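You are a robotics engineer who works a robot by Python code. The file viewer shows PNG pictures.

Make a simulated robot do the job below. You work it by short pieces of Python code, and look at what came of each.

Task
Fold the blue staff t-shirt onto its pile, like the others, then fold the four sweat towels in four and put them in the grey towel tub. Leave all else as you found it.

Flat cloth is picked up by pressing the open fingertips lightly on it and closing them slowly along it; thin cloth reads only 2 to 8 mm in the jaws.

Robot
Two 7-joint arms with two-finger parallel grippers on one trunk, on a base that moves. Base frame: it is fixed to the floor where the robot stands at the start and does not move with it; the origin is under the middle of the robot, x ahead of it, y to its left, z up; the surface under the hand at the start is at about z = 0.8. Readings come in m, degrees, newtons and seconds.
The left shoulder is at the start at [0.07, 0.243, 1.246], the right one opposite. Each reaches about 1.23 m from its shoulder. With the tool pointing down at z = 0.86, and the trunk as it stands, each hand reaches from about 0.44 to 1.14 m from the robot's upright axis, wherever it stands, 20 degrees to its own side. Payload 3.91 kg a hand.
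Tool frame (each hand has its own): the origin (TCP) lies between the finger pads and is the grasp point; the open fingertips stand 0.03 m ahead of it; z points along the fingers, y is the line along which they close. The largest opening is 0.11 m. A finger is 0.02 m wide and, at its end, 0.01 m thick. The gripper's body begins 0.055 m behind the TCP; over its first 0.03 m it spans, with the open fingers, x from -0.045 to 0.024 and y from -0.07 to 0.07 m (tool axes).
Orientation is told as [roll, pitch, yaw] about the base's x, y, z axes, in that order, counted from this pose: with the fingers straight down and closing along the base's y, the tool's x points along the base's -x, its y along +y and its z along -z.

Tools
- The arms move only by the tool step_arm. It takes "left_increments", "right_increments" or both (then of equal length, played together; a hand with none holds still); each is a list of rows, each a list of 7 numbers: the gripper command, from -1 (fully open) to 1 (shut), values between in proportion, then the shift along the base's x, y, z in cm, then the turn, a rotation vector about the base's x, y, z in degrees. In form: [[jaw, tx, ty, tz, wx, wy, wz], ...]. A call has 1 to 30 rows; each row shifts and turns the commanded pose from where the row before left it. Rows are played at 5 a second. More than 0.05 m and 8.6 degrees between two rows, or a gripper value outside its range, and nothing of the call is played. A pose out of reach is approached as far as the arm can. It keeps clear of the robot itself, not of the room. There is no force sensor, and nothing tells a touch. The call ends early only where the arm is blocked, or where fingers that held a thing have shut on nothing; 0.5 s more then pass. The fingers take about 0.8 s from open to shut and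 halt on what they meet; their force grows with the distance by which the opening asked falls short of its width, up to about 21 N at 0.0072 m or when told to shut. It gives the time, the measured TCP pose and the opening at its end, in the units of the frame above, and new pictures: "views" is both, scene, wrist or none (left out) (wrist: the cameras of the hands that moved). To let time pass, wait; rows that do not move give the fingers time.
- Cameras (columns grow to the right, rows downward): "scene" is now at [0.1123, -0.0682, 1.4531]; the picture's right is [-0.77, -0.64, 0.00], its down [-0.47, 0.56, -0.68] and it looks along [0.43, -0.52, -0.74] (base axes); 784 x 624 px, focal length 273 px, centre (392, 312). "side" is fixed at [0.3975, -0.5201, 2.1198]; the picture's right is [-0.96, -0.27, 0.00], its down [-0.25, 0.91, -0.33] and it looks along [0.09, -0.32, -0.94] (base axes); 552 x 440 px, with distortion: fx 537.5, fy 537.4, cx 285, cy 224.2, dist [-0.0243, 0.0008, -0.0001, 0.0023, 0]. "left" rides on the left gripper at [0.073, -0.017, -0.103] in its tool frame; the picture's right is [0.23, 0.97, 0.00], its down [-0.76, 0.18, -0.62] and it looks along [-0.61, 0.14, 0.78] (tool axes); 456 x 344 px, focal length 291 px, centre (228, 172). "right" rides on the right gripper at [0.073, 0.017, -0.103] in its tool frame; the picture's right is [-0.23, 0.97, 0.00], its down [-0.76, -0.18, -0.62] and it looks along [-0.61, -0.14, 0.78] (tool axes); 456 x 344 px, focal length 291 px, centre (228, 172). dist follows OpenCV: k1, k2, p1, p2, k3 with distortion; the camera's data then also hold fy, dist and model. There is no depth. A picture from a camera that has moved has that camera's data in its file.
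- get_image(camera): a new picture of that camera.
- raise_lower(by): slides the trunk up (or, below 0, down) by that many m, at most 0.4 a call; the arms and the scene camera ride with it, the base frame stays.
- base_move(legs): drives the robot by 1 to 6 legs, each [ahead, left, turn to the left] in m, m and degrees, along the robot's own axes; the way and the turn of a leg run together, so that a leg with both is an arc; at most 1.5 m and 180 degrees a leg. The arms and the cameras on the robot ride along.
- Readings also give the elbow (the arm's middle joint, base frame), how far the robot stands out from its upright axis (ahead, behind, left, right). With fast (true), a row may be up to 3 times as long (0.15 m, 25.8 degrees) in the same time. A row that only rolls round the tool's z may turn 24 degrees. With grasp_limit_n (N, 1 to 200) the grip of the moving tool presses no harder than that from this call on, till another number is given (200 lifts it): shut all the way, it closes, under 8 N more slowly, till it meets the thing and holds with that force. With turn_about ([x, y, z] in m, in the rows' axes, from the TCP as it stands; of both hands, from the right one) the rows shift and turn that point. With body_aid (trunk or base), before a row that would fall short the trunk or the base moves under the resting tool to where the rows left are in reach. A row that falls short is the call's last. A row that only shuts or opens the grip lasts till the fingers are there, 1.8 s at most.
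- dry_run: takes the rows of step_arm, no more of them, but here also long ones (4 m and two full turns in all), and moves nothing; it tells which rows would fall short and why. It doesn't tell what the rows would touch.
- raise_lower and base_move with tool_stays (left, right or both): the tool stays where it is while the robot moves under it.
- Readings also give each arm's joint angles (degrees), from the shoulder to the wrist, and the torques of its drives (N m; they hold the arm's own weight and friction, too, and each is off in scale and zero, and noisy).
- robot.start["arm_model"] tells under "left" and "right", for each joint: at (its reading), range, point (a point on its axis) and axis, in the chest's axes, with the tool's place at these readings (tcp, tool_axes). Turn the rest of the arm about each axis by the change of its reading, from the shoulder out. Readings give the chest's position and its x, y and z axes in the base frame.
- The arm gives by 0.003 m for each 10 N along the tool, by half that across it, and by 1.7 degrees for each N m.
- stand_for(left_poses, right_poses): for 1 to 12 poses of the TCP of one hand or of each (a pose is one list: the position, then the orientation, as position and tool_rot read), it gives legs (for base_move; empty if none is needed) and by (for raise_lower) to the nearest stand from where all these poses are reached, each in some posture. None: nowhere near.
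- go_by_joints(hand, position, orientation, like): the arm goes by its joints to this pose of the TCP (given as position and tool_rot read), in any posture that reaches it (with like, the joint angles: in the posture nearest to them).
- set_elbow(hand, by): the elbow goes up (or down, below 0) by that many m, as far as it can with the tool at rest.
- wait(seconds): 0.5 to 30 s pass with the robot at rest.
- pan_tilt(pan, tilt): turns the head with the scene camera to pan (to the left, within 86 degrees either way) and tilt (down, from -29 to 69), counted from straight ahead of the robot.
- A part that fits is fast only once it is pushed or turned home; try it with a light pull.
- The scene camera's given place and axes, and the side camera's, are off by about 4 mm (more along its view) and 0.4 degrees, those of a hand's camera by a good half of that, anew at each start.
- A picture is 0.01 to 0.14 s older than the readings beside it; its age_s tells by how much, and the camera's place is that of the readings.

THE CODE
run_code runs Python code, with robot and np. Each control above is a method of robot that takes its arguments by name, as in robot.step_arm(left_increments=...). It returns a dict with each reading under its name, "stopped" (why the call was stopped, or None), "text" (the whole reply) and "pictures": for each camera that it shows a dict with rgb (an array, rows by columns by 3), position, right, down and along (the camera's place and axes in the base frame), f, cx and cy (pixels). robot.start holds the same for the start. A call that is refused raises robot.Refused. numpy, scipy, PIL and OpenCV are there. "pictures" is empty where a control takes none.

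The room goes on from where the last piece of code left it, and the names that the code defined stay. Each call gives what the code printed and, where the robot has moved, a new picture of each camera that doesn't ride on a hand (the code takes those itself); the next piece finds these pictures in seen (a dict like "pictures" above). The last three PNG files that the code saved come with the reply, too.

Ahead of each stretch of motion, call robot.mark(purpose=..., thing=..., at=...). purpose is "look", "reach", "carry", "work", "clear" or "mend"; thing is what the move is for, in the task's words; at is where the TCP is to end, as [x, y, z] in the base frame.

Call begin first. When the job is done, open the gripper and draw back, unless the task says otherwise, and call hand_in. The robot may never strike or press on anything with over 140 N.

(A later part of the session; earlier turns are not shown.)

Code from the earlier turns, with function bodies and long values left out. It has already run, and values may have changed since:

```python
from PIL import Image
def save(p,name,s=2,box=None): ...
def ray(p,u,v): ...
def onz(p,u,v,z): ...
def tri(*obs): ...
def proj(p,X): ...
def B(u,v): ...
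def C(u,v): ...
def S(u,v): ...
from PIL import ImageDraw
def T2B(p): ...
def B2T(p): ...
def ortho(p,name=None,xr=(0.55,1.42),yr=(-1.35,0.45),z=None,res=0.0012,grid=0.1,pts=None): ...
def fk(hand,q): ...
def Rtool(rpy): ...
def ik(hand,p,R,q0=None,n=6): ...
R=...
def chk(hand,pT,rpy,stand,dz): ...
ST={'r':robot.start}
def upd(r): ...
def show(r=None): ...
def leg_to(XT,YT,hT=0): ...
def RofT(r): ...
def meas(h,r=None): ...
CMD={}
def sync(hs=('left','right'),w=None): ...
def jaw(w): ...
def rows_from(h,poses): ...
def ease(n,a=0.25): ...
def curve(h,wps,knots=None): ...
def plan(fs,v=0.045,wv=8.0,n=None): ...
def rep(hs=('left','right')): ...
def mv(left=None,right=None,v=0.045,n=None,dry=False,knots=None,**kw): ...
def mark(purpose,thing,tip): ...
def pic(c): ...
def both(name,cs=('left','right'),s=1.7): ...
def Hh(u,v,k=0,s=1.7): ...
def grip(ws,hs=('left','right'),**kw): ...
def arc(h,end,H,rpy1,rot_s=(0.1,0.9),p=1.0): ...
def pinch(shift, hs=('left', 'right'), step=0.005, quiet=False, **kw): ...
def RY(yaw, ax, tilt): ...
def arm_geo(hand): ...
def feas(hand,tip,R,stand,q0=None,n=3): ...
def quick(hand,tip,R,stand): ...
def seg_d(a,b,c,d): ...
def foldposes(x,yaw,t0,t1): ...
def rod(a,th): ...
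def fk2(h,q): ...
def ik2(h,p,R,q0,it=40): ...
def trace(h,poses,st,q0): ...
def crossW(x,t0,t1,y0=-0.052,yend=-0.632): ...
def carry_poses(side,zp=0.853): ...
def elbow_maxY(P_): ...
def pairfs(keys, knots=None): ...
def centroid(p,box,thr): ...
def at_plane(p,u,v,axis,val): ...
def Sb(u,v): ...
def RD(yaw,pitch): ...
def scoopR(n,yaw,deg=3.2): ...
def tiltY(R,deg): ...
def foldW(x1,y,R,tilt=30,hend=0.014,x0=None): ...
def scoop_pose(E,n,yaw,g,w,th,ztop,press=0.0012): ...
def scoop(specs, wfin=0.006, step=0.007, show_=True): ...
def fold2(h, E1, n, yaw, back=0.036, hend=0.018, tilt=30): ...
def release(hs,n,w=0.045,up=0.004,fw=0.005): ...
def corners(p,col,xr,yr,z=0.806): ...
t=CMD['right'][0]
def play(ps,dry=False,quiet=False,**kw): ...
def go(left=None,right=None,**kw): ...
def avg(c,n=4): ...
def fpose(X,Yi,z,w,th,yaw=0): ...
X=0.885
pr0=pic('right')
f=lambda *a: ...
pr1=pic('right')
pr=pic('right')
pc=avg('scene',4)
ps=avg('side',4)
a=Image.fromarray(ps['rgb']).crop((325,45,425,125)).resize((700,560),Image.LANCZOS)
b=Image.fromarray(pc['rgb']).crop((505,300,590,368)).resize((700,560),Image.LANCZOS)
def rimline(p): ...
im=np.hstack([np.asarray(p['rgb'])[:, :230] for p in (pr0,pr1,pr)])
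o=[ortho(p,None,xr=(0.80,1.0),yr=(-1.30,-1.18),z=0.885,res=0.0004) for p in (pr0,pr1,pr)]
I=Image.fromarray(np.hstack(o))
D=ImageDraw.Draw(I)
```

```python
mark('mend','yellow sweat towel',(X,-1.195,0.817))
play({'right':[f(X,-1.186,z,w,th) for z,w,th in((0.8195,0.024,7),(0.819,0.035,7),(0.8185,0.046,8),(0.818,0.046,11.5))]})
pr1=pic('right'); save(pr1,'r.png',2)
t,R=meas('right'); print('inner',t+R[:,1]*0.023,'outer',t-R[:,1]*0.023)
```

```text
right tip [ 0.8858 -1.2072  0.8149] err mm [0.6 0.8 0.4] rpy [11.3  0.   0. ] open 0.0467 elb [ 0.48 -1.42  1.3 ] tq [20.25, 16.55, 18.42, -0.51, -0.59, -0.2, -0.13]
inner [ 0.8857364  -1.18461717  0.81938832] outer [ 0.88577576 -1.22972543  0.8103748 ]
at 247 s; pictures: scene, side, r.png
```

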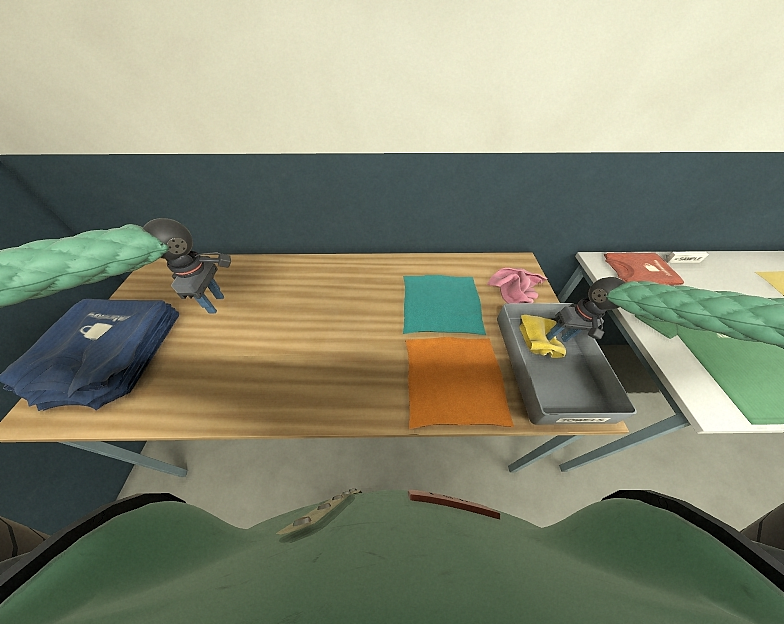

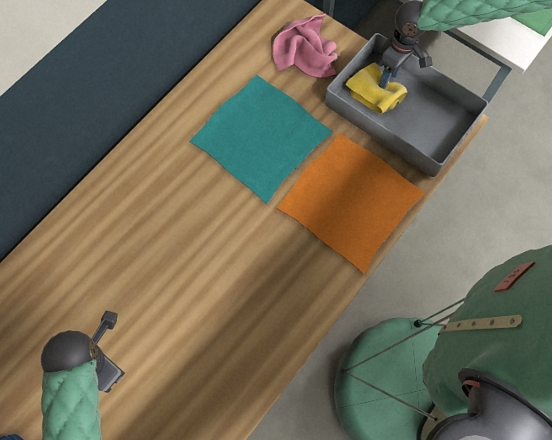

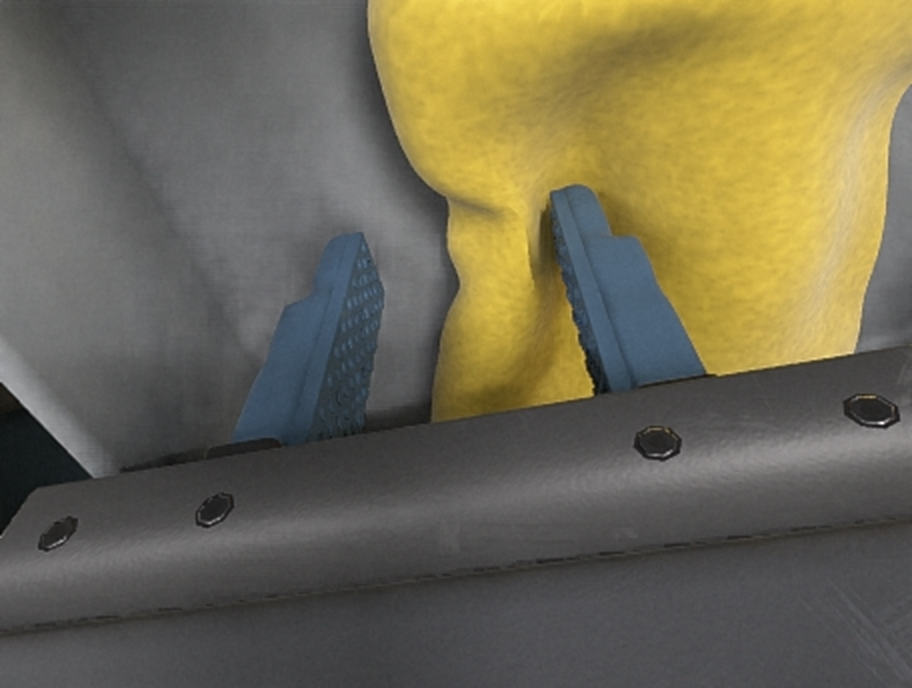

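```python
play({'right':[f(X,y,0.8192,0.046,12) for y in(-1.181,-1.175,-1.170)]})
pr1=pic('right'); save(pr1,'r.png',2)
t,R=meas('right'); print('inner',t+R[:,1]*0.023,'outer',t-R[:,1]*0.023)
def zz(name='z.png',b1=(325,45,425,125),b2=(505,300,590,368)):
    pc=avg('scene',4); ps=avg('side',4)
    a=Image.fromarray(ps['rgb']).crop(b1).resize((700,560),Image.LANCZOS)
    b=Image.fromarray(pc['rgb']).crop(b2).resize((700,560),Image.LANCZOS)
    Image.fromarray(np.hstack([np.array(a),np.array(b)])).save(name); return ps,pc
ps,pc=zz()
```

```text
right tip [ 0.8851 -1.1924  0.8156] err mm [ 0.  -0.4  0.2] rpy [11.9  0.  -0. ] open 0.0458 elb [ 0.49 -1.42  1.29] tq [20.79, 12.45, 18.66, 1.93, 0.23, 0.11, 0.04]
inner [ 0.88516325 -1.16988126  0.82038743] outer [ 0.88512397 -1.21489266  0.81090203]
at 248 s; pictures: scene, side, r.png, z.png
```

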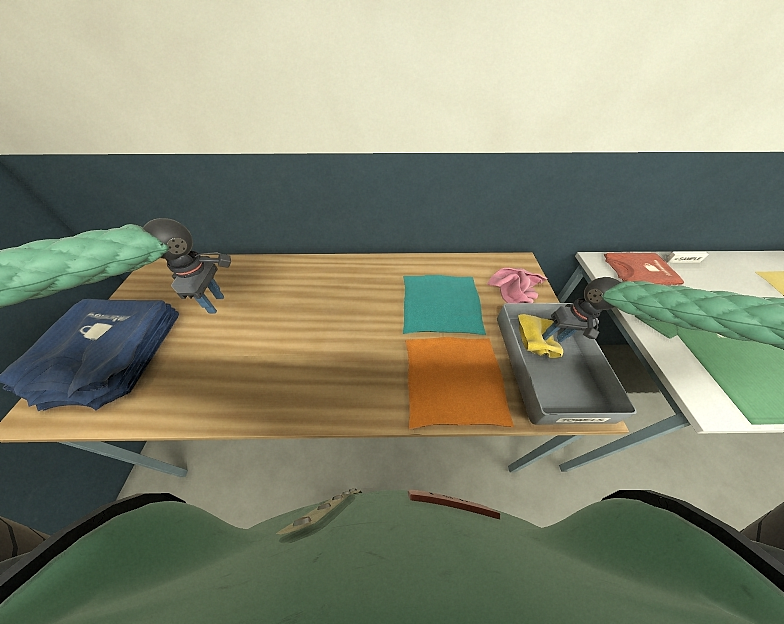

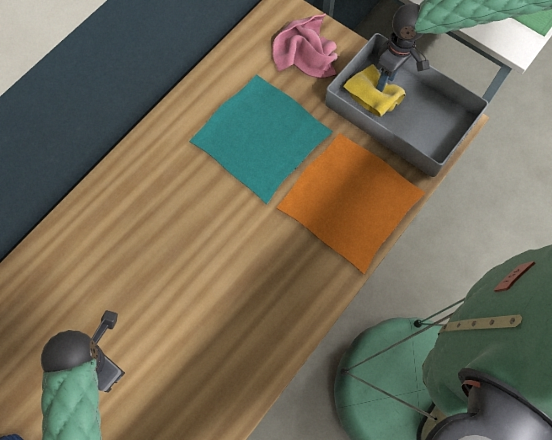

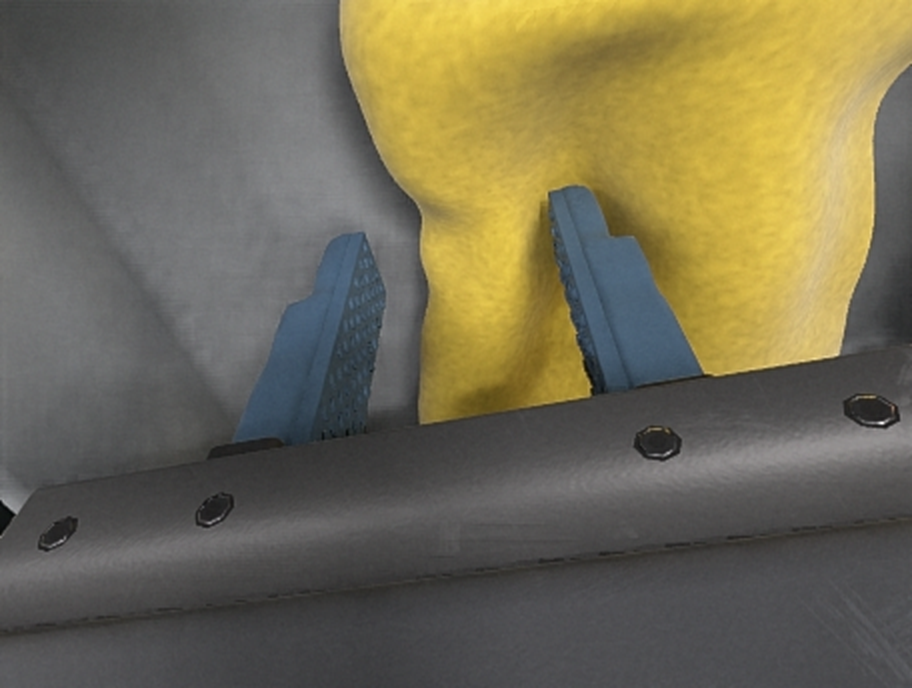

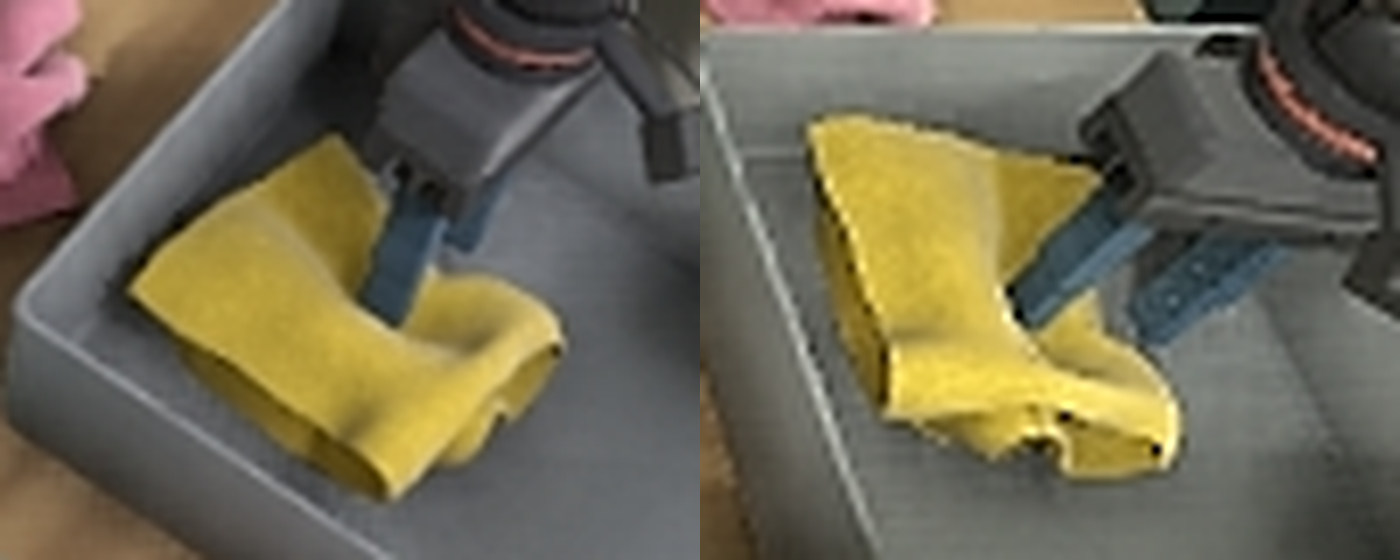

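```python
def opening(h): return float(ST['r'][h+'_opening'])
play({'right':[f(X,-1.170,0.8180,w,th) if w else (f(X,-1.170,0.8180,0.013,th)[0],f(X,-1.170,0.8180,0.013,th)[1],0.0) for w,th in((0.039,14),(0.032,17),(0.025,18),(0.019,18),(0,18))]})
pr1=pic('right'); save(pr1,'r.png',2)
print(opening('right'))
if 0.008<opening('right')<0.024:
    mark('mend','yellow sweat towel',(X,-1.10,0.94))
    go(right=[((X,-1.172,0.87),RY(0,'x',20),None),((X,-1.150,0.918),RY(0,'x',22),None),((X,-1.105,0.94),RY(0,'x',22),None)],v=0.025)
    ps,pc=zz(b1=(315,35,435,131),b2=(490,285,600,373))
    pr2=pic('right'); save(np.hstack([pr1['rgb'],pr2['rgb']]),'r.png',1.6)
```

```text
right tip [ 0.8855 -1.1768  0.8186] err mm [ 0.3 -1.2  1.6] rpy [17.7 -0.2  0. ] open 0.0093 elb [ 0.49 -1.42  1.29] tq [18.2, 14.11, 17.14, 1.17, 0.44, 0.16, 0.01]
0.0093
right tip [ 0.8866 -1.1035  0.9391] err mm [ 1.6  1.5 -0.9] rpy [21.8 -0.1 -0.1] open 0.0081 elb [ 0.47 -1.42  1.32] tq [21.23, 11.56, 20.82, 0.14, 0.24, -0.1, -0.06]
at 253 s; pictures: scene, side, z.png, r.png
```

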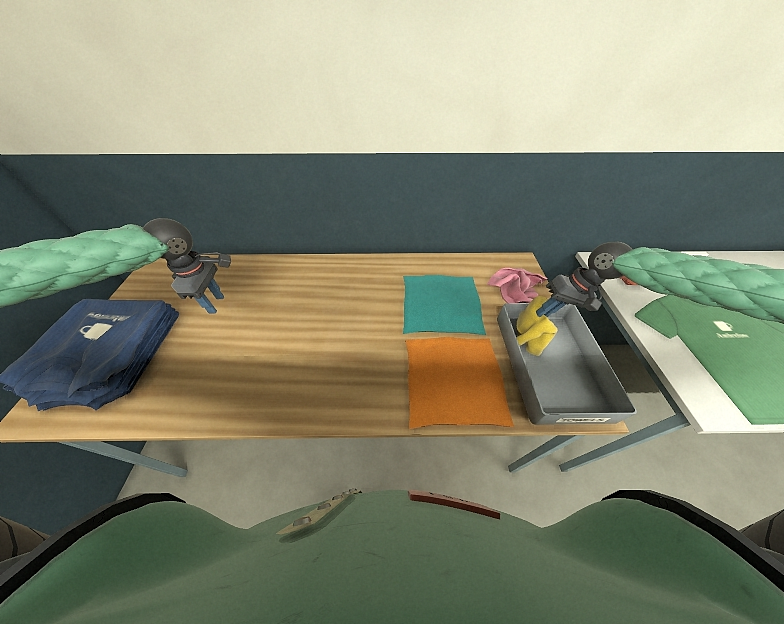

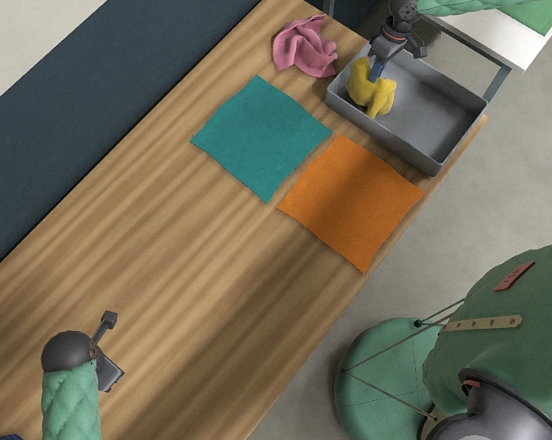

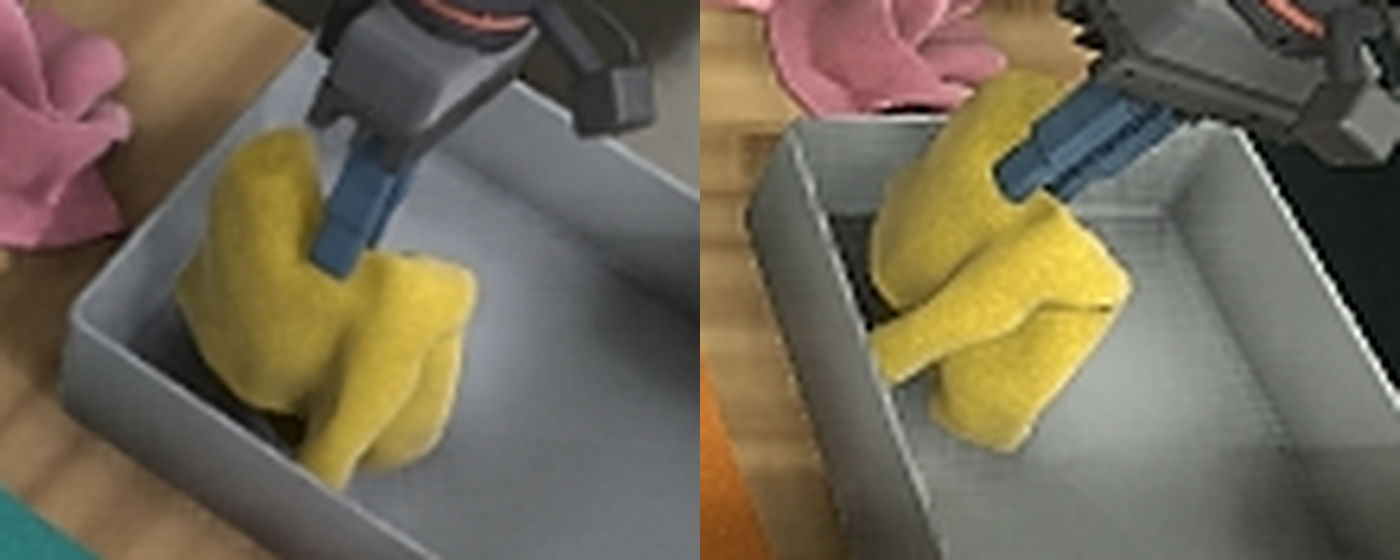

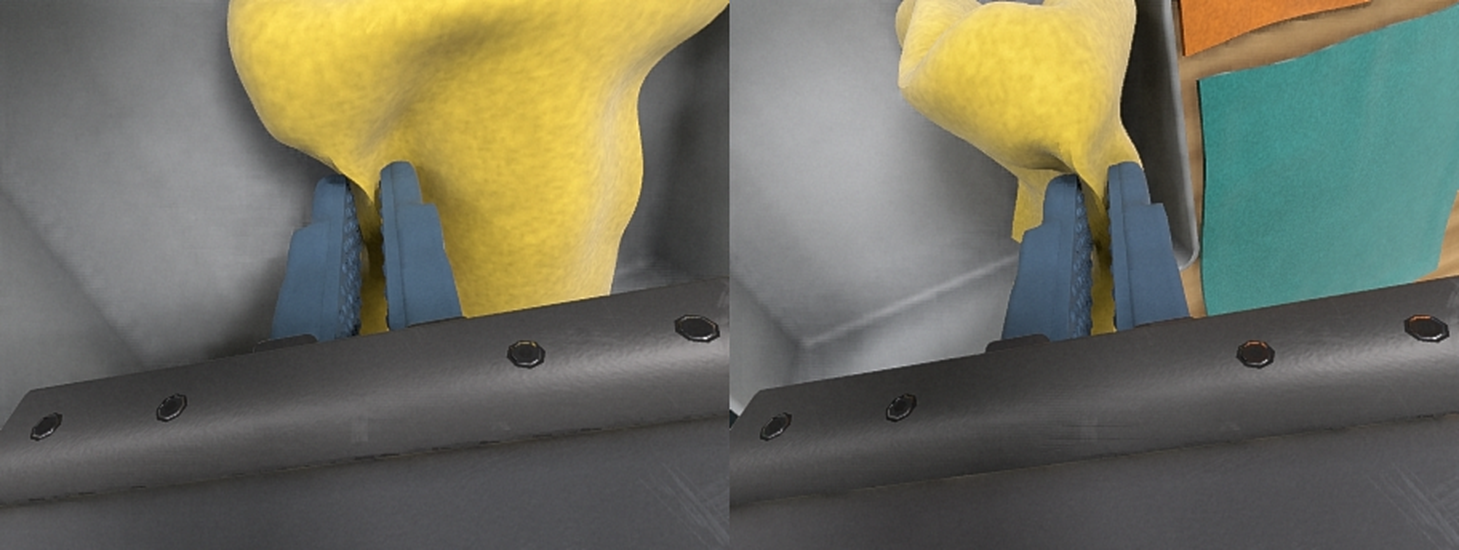

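```python
b1=(345,60,405,125); b2=(508,290,568,362)
a=Image.fromarray(ps['rgb']).crop(b1).resize((720,780),Image.BICUBIC); b=Image.fromarray(pc['rgb']).crop(b2).resize((650,780),Image.BICUBIC)
Image.fromarray(np.hstack([np.array(a),np.array(b)])).save('z.png'); save(pr2,'r.png',2)
def T3(*obs):
    A=np.zeros((3,3)); bb=np.zeros(3); rs=[]
    for p,u,v in obs:
        o,d=ray(p,u,v); M=np.eye(3)-np.outer(d,d); A+=M; bb+=M@o; rs.append((o,M))
    x=np.linalg.solve(A,bb); return B2T(x).round(4),[round(float(np.linalg.norm(M@(x-o)))*1000,1) for o,M in rs]
print(T3((pc,538.7,355.7),(ps,386,114)))
for z in (0.806,0.82,0.835):
    print(z,'scene',B2T(onz(pc,538.7,355.7,z)).round(3),B2T(onz(pc,527,349,z)).round(3),'hand',B2T(onz(pr2,(1020-730)/1.6,243/1.6,z)).round(3),B2T(onz(pr2,(897-730)/1.6,20/1.6,z)).round(3))
```

```text
(array([ 0.8321, -1.1322,  0.8009]), [6.1, 6.1])
0.806 scene [ 0.831 -1.136  0.806] [ 0.856 -1.107  0.806] hand [ 0.969 -1.125  0.806] [ 0.833 -1.139  0.806]
0.82 scene [ 0.823 -1.127  0.82 ] [ 0.847 -1.099  0.82 ] hand [ 0.96  -1.126  0.82 ] [ 0.832 -1.139  0.82 ]
0.835 scene [ 0.814 -1.118  0.835] [ 0.838 -1.09   0.835] hand [ 0.951 -1.126  0.835] [ 0.83  -1.138  0.835]
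at 253 s; pictures: z.png, r.png
```

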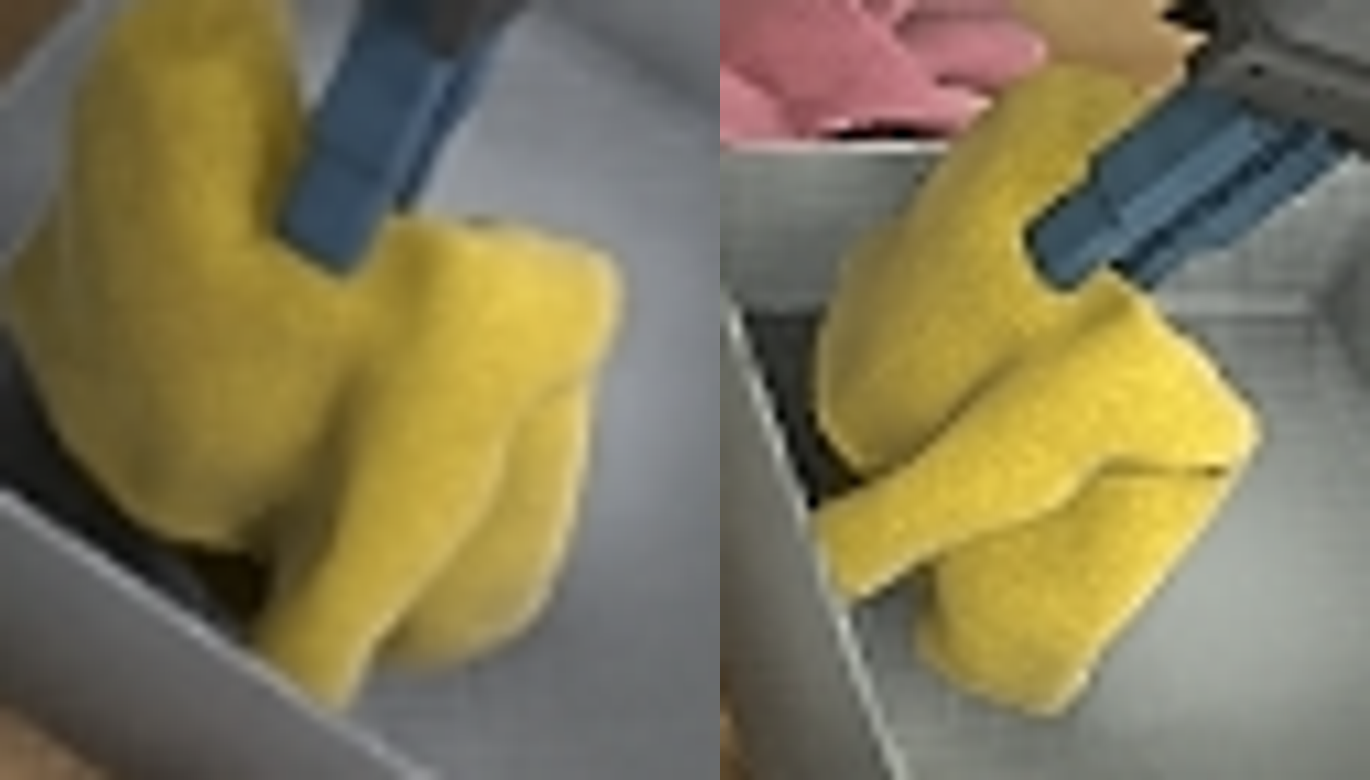

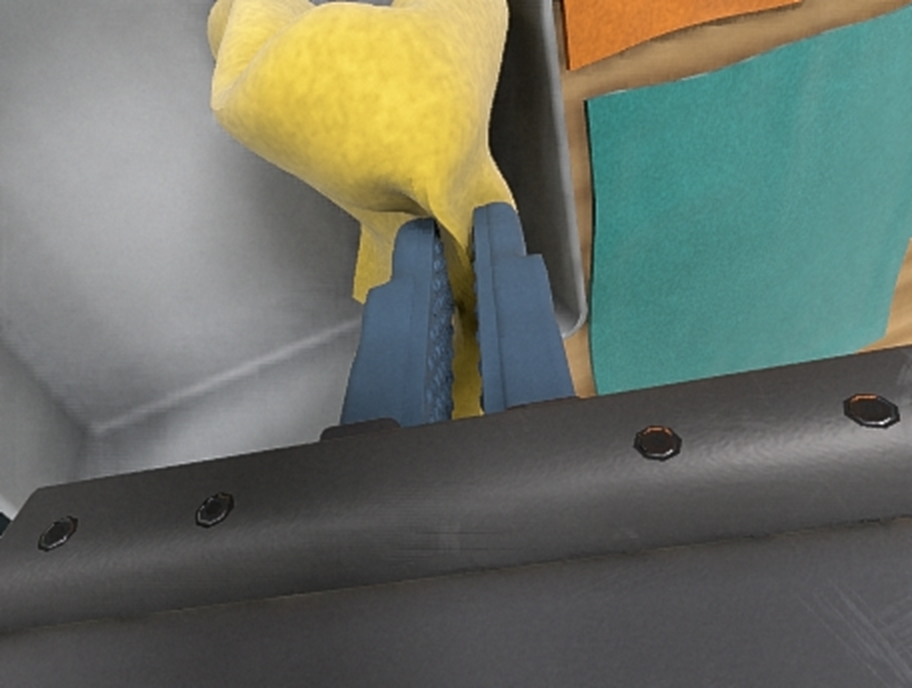

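```python
Yc=-1.158
Rz=lambda a:rod([0,0,1],np.radians(a))
W=[((0.886,-1.125,0.975),Rz(-30)@RY(0,'x',22),None),((0.885,Yc,0.975),Rz(-78)@RY(0,'x',22),None),((0.855,Yc,0.942),RY(-90,'y',-22),None),((0.81,Yc,0.918),RY(-90,'y',-24),None),((0.755,Yc,0.90),RY(-90,'y',-24),None)]
W2=[((0.705,Yc,0.866),RY(-90,'y',-20),None),((0.663,Yc,0.828),RY(-90,'y',-12),None)]
print(mv(right=W+W2,dry=True,n=28))
```

```text
dry 28 every row is in reach
{'stopped': None, 'text': 'every row is in reach', 'every row is in reach': '', 'pictures': {}}
at 253 s; pictures: scene, side
```

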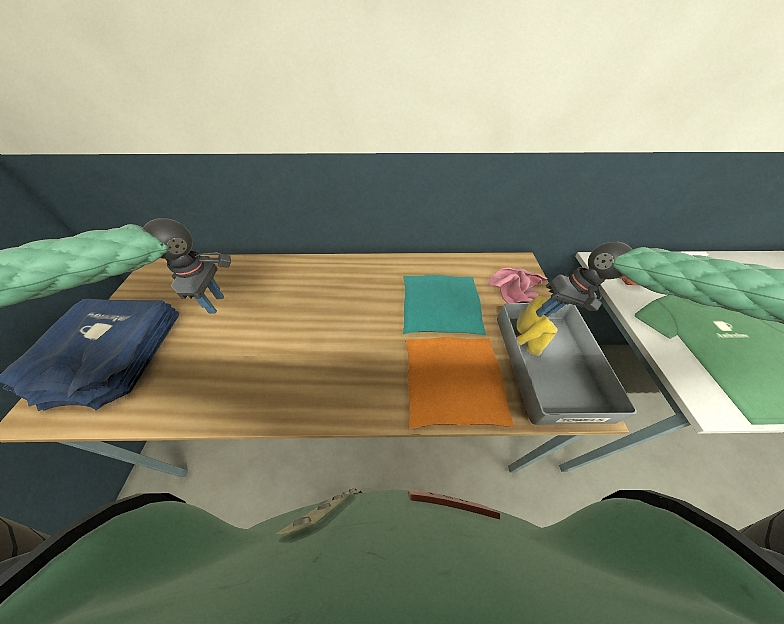

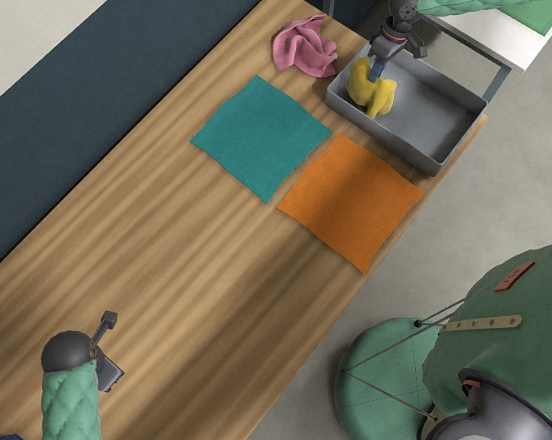

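```python
mark('carry','yellow sweat towel',(0.663,Yc,0.828))
go(right=W,v=0.03)
ps,pc=zz(b1=(345,55,475,159),b2=(495,295,625,399))
pr2=pic('right'); save(pr2,'r.png',2)
```

```text
right tip [ 0.7562 -1.1569  0.8997] err mm [ 1.2  1.1 -0.3] rpy [ 23.6  -0.3 -90. ] open 0.0078 elb [ 0.33 -1.45  1.34] tq [6.44, 16.42, 16.32, 2.94, -0.32, 0.05, -0.17]
at 258 s; pictures: scene, side, z.png, r.png
```

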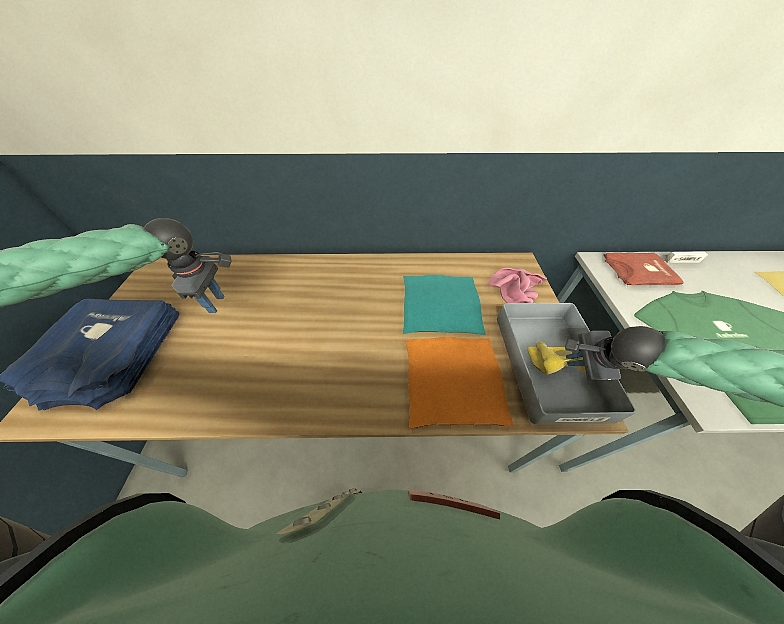

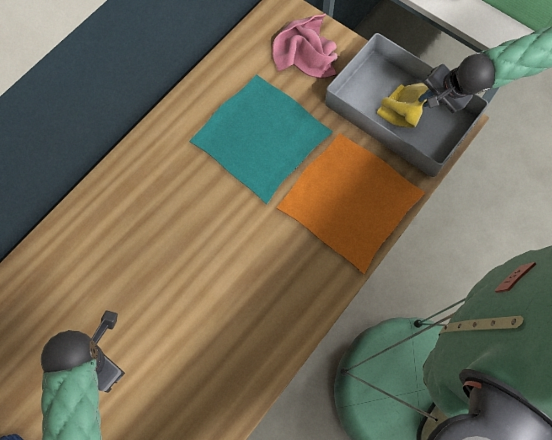

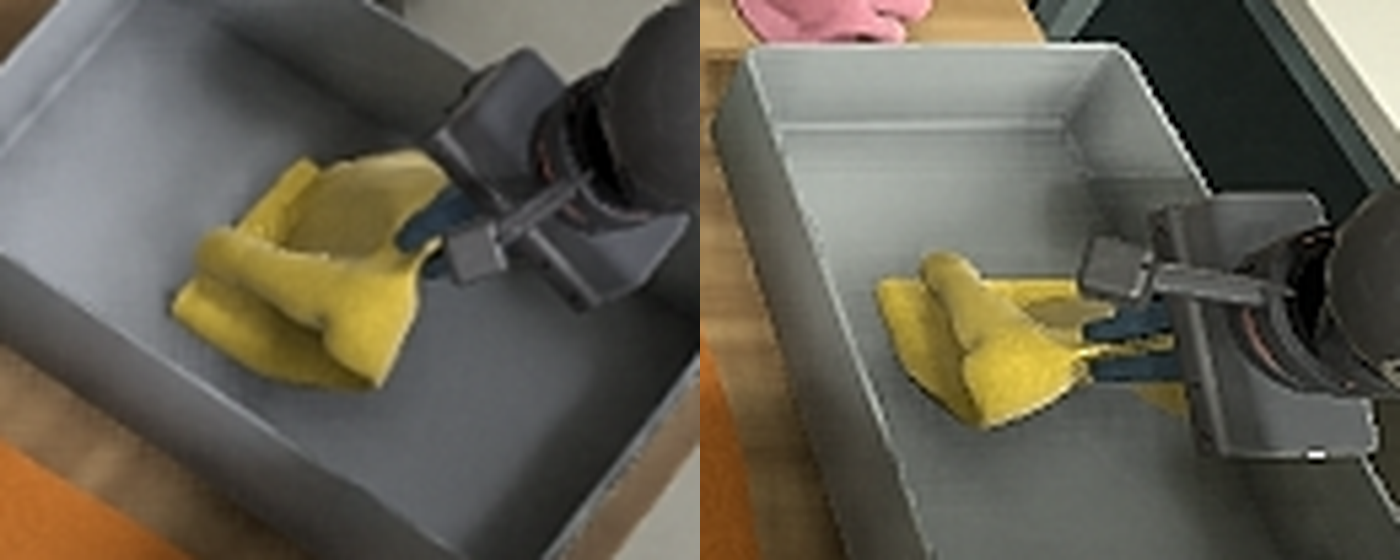

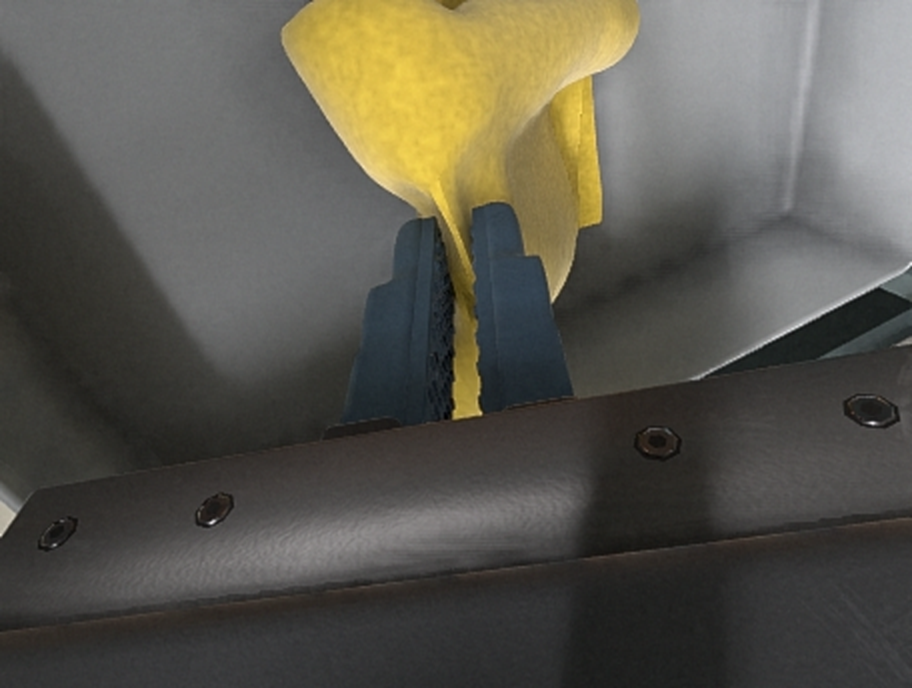

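```python
W2=[((0.708,Yc,0.872),RY(-90,'y',-24),None),((0.678,Yc,0.846),RY(-90,'y',-19),None),((0.663,Yc,0.829),RY(-90,'y',-13),None)]
go(right=W2,v=0.02)
ps,pc=zz(b1=(365,75,495,179),b2=(505,325,635,429))
pr2=pic('right'); save(pr2,'r.png',2)
```

```text
right tip [ 0.6643 -1.1574  0.8289] err mm [ 1.3  0.6 -0.1] rpy [ 13.   0. -90.] open 0.0075 elb [ 0.33 -1.45  1.34] tq [3.83, 22.15, 13.29, 4.0, -0.2, -0.19, 0.04]
at 260 s; pictures: scene, side, z.png, r.png
```

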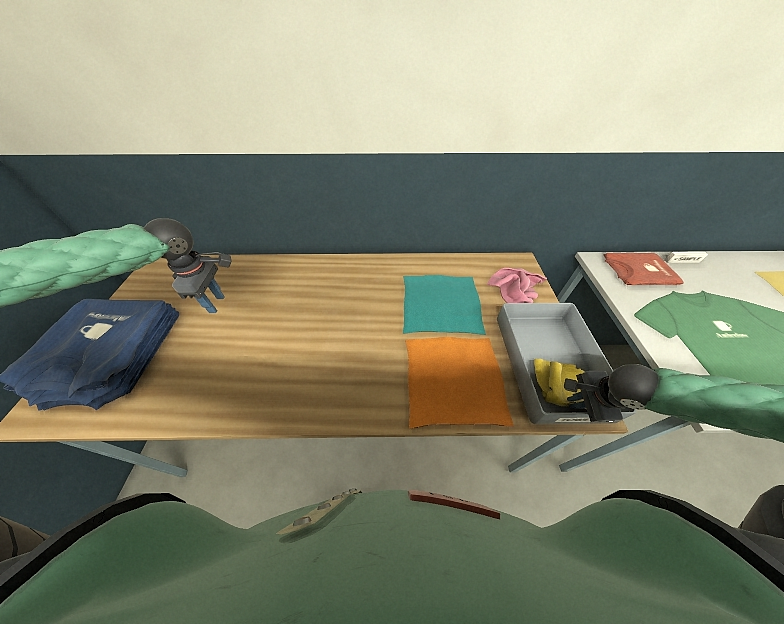

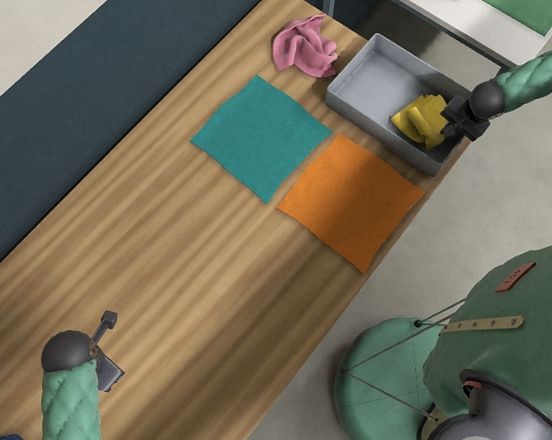

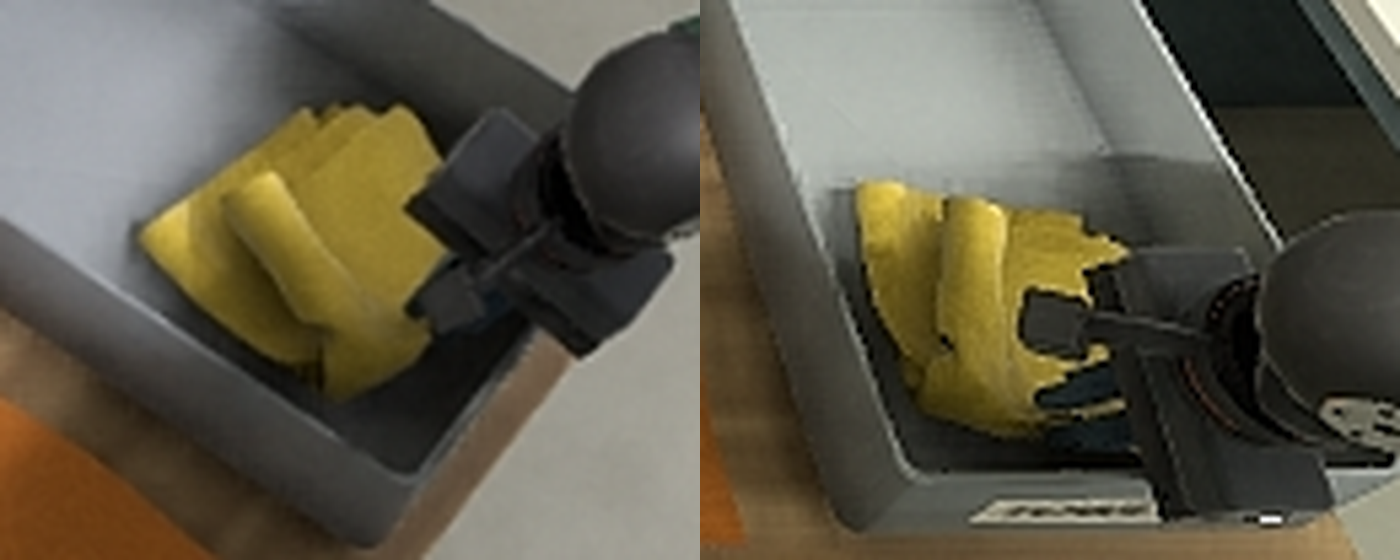

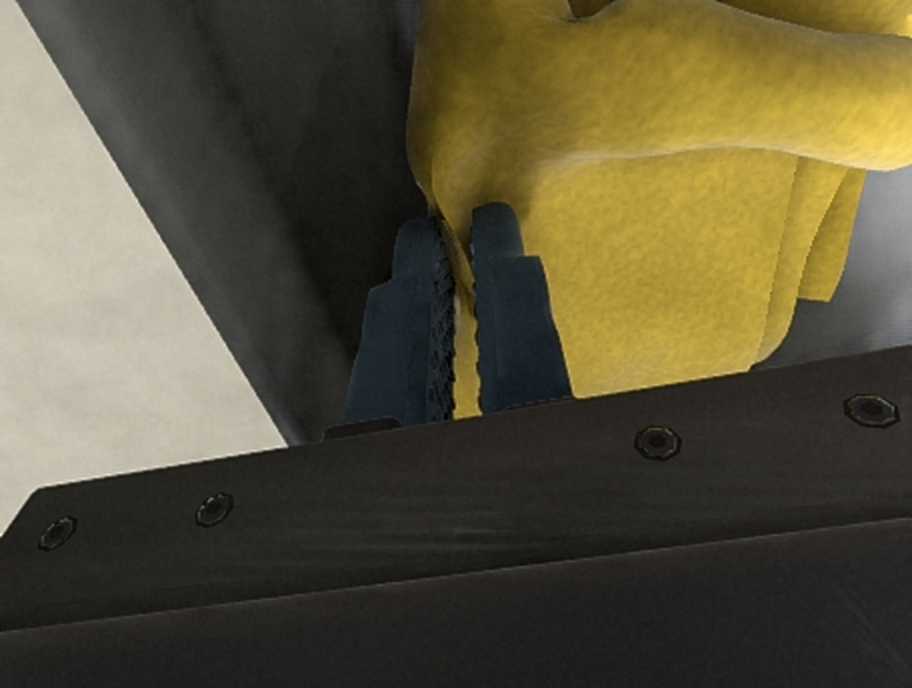

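```python
mark('clear','yellow sweat towel',(0.73,Yc,0.95))
t,R,_=CMD['right']
play({'right':[(t+[0.003,0,0.004],R,0.02),(t+[0.008,0,0.010],RY(-90,'y',-11),0.03),(t+[0.011,0,0.018],RY(-90,'y',-8),0.036)]},quiet=True)
go(right=[(t+[0.014,0,0.06],RY(-90,'y',-3),None),((0.725,Yc,0.95),RY(-90,'y',0),None)],v=0.04)
ps,pc=zz(b1=(365,75,495,179),b2=(505,325,635,429))
pr2=avg('right',3); 
o1=ortho(pr2,'o1.png',xr=(0.60,0.84),yr=(-1.30,-1.02),z=0.818,res=0.0004,grid=0.02)
o2=ortho(ps,'o2.png',xr=(0.60,0.84),yr=(-1.30,-1.02),z=0.818,res=0.0004,grid=0.02)
Image.fromarray(np.hstack([np.array(Image.open('o1.png')),np.array(Image.open('o2.png'))])).save('o.png')
zz(b1=(365,75,495,179),b2=(505,325,635,429)); save(pr2,'r.png',2)
```

```text
right tip [ 0.7268 -1.1575  0.9503] err mm [1.8 0.5 0.3] rpy [ -0.2   0.  -90. ] open 0.0357 elb [ 0.35 -1.45  1.35] tq [8.65, 15.69, 16.79, 1.43, -0.26, -0.06, -0.1]
at 263 s; pictures: scene, side, o.png, z.png, r.png
```

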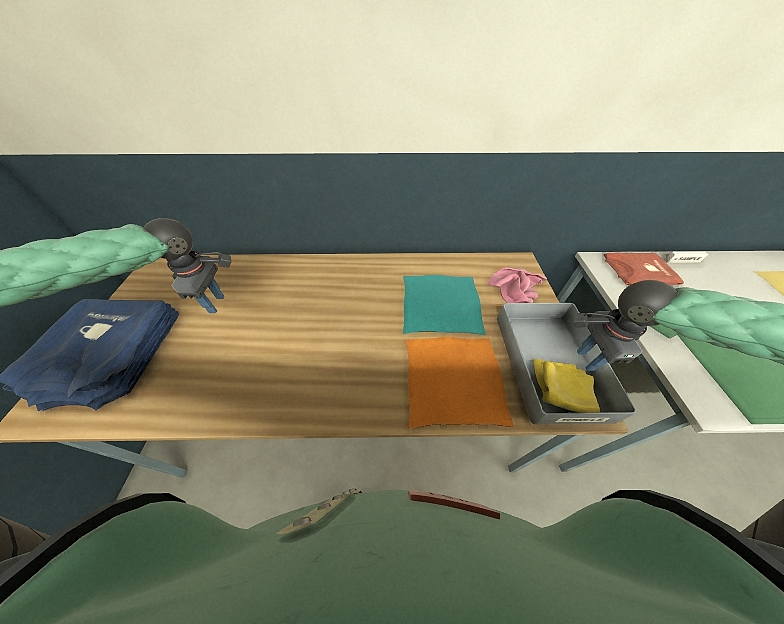

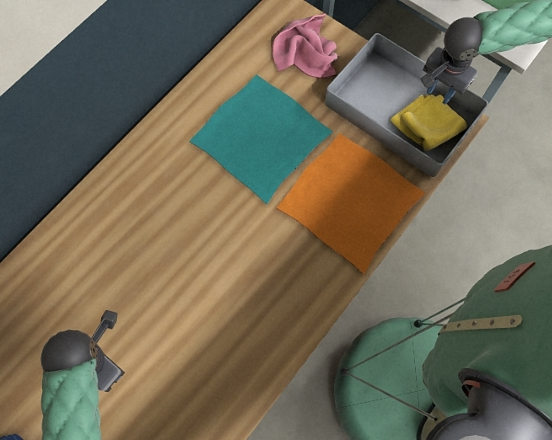

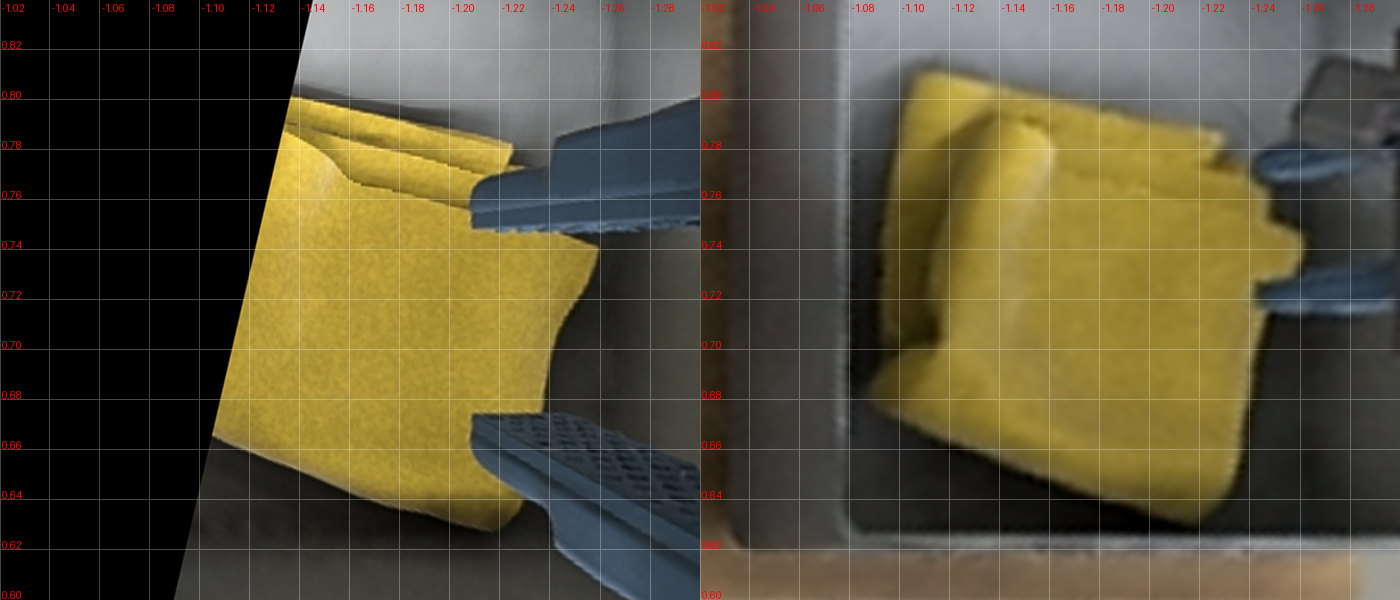

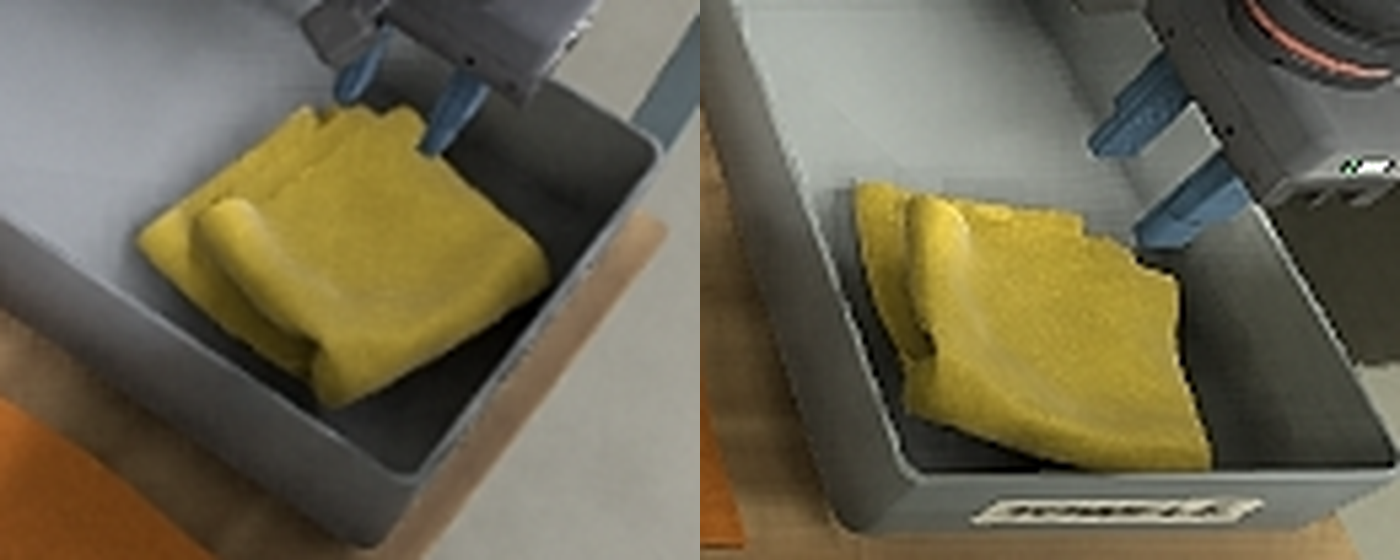

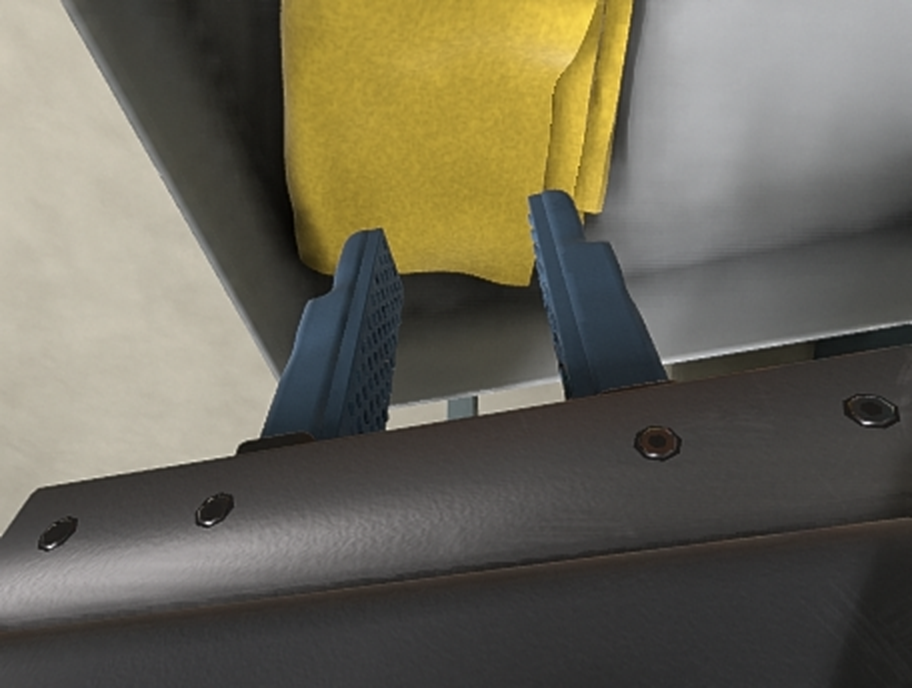

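```python
mark('work','yellow sweat towel',(0.752,-1.186,0.819))
go(right=[((0.722,-1.195,0.87),(0,0,-90),0.03),((0.720,-1.205,0.835),(0,0,-90),0.03)],v=0.04,quiet=True)
err=meas('right')[0]-CMD['right'][0]; print(err*1000)
P=lambda x,y,z,yaw:(np.array([x,y,z])-err*[0,0,1],Rtool((0,0,yaw)),0.03)
play({'right':[P(0.720,-1.205,0.824,-90),P(0.720,-1.205,0.8182,-90)]})
play({'right':[P(0.720+0.031*s,-1.205+0.019*s,0.8182,-90+5*s) for s in (0.15,0.4,0.65,0.88,1)]})
pr2=pic('right'); save(pr2,'r.png',2)
ps,pc=zz(b1=(365,75,495,179),b2=(505,325,635,429))
```

```text
[ 1.0131644   1.15612412 -0.39981723]
right tip [ 0.7211 -1.2044  0.8202] err mm [1.1 0.6 1.6] rpy [ -0.2  -0.1 -90. ] open 0.0296 elb [ 0.38 -1.44  1.32] tq [7.74, 17.03, 15.66, 2.12, -0.16, 0.29, -0.02]
right tip [ 0.7514 -1.1859  0.8196] err mm [0.4 0.1 1. ] rpy [ -0.3  -0.3 -85.1] open 0.0296 elb [ 0.41 -1.44  1.31] tq [12.63, 15.08, 18.09, 2.27, -0.03, 0.91, -0.08]
at 266 s; pictures: scene, side, r.png, z.png
```

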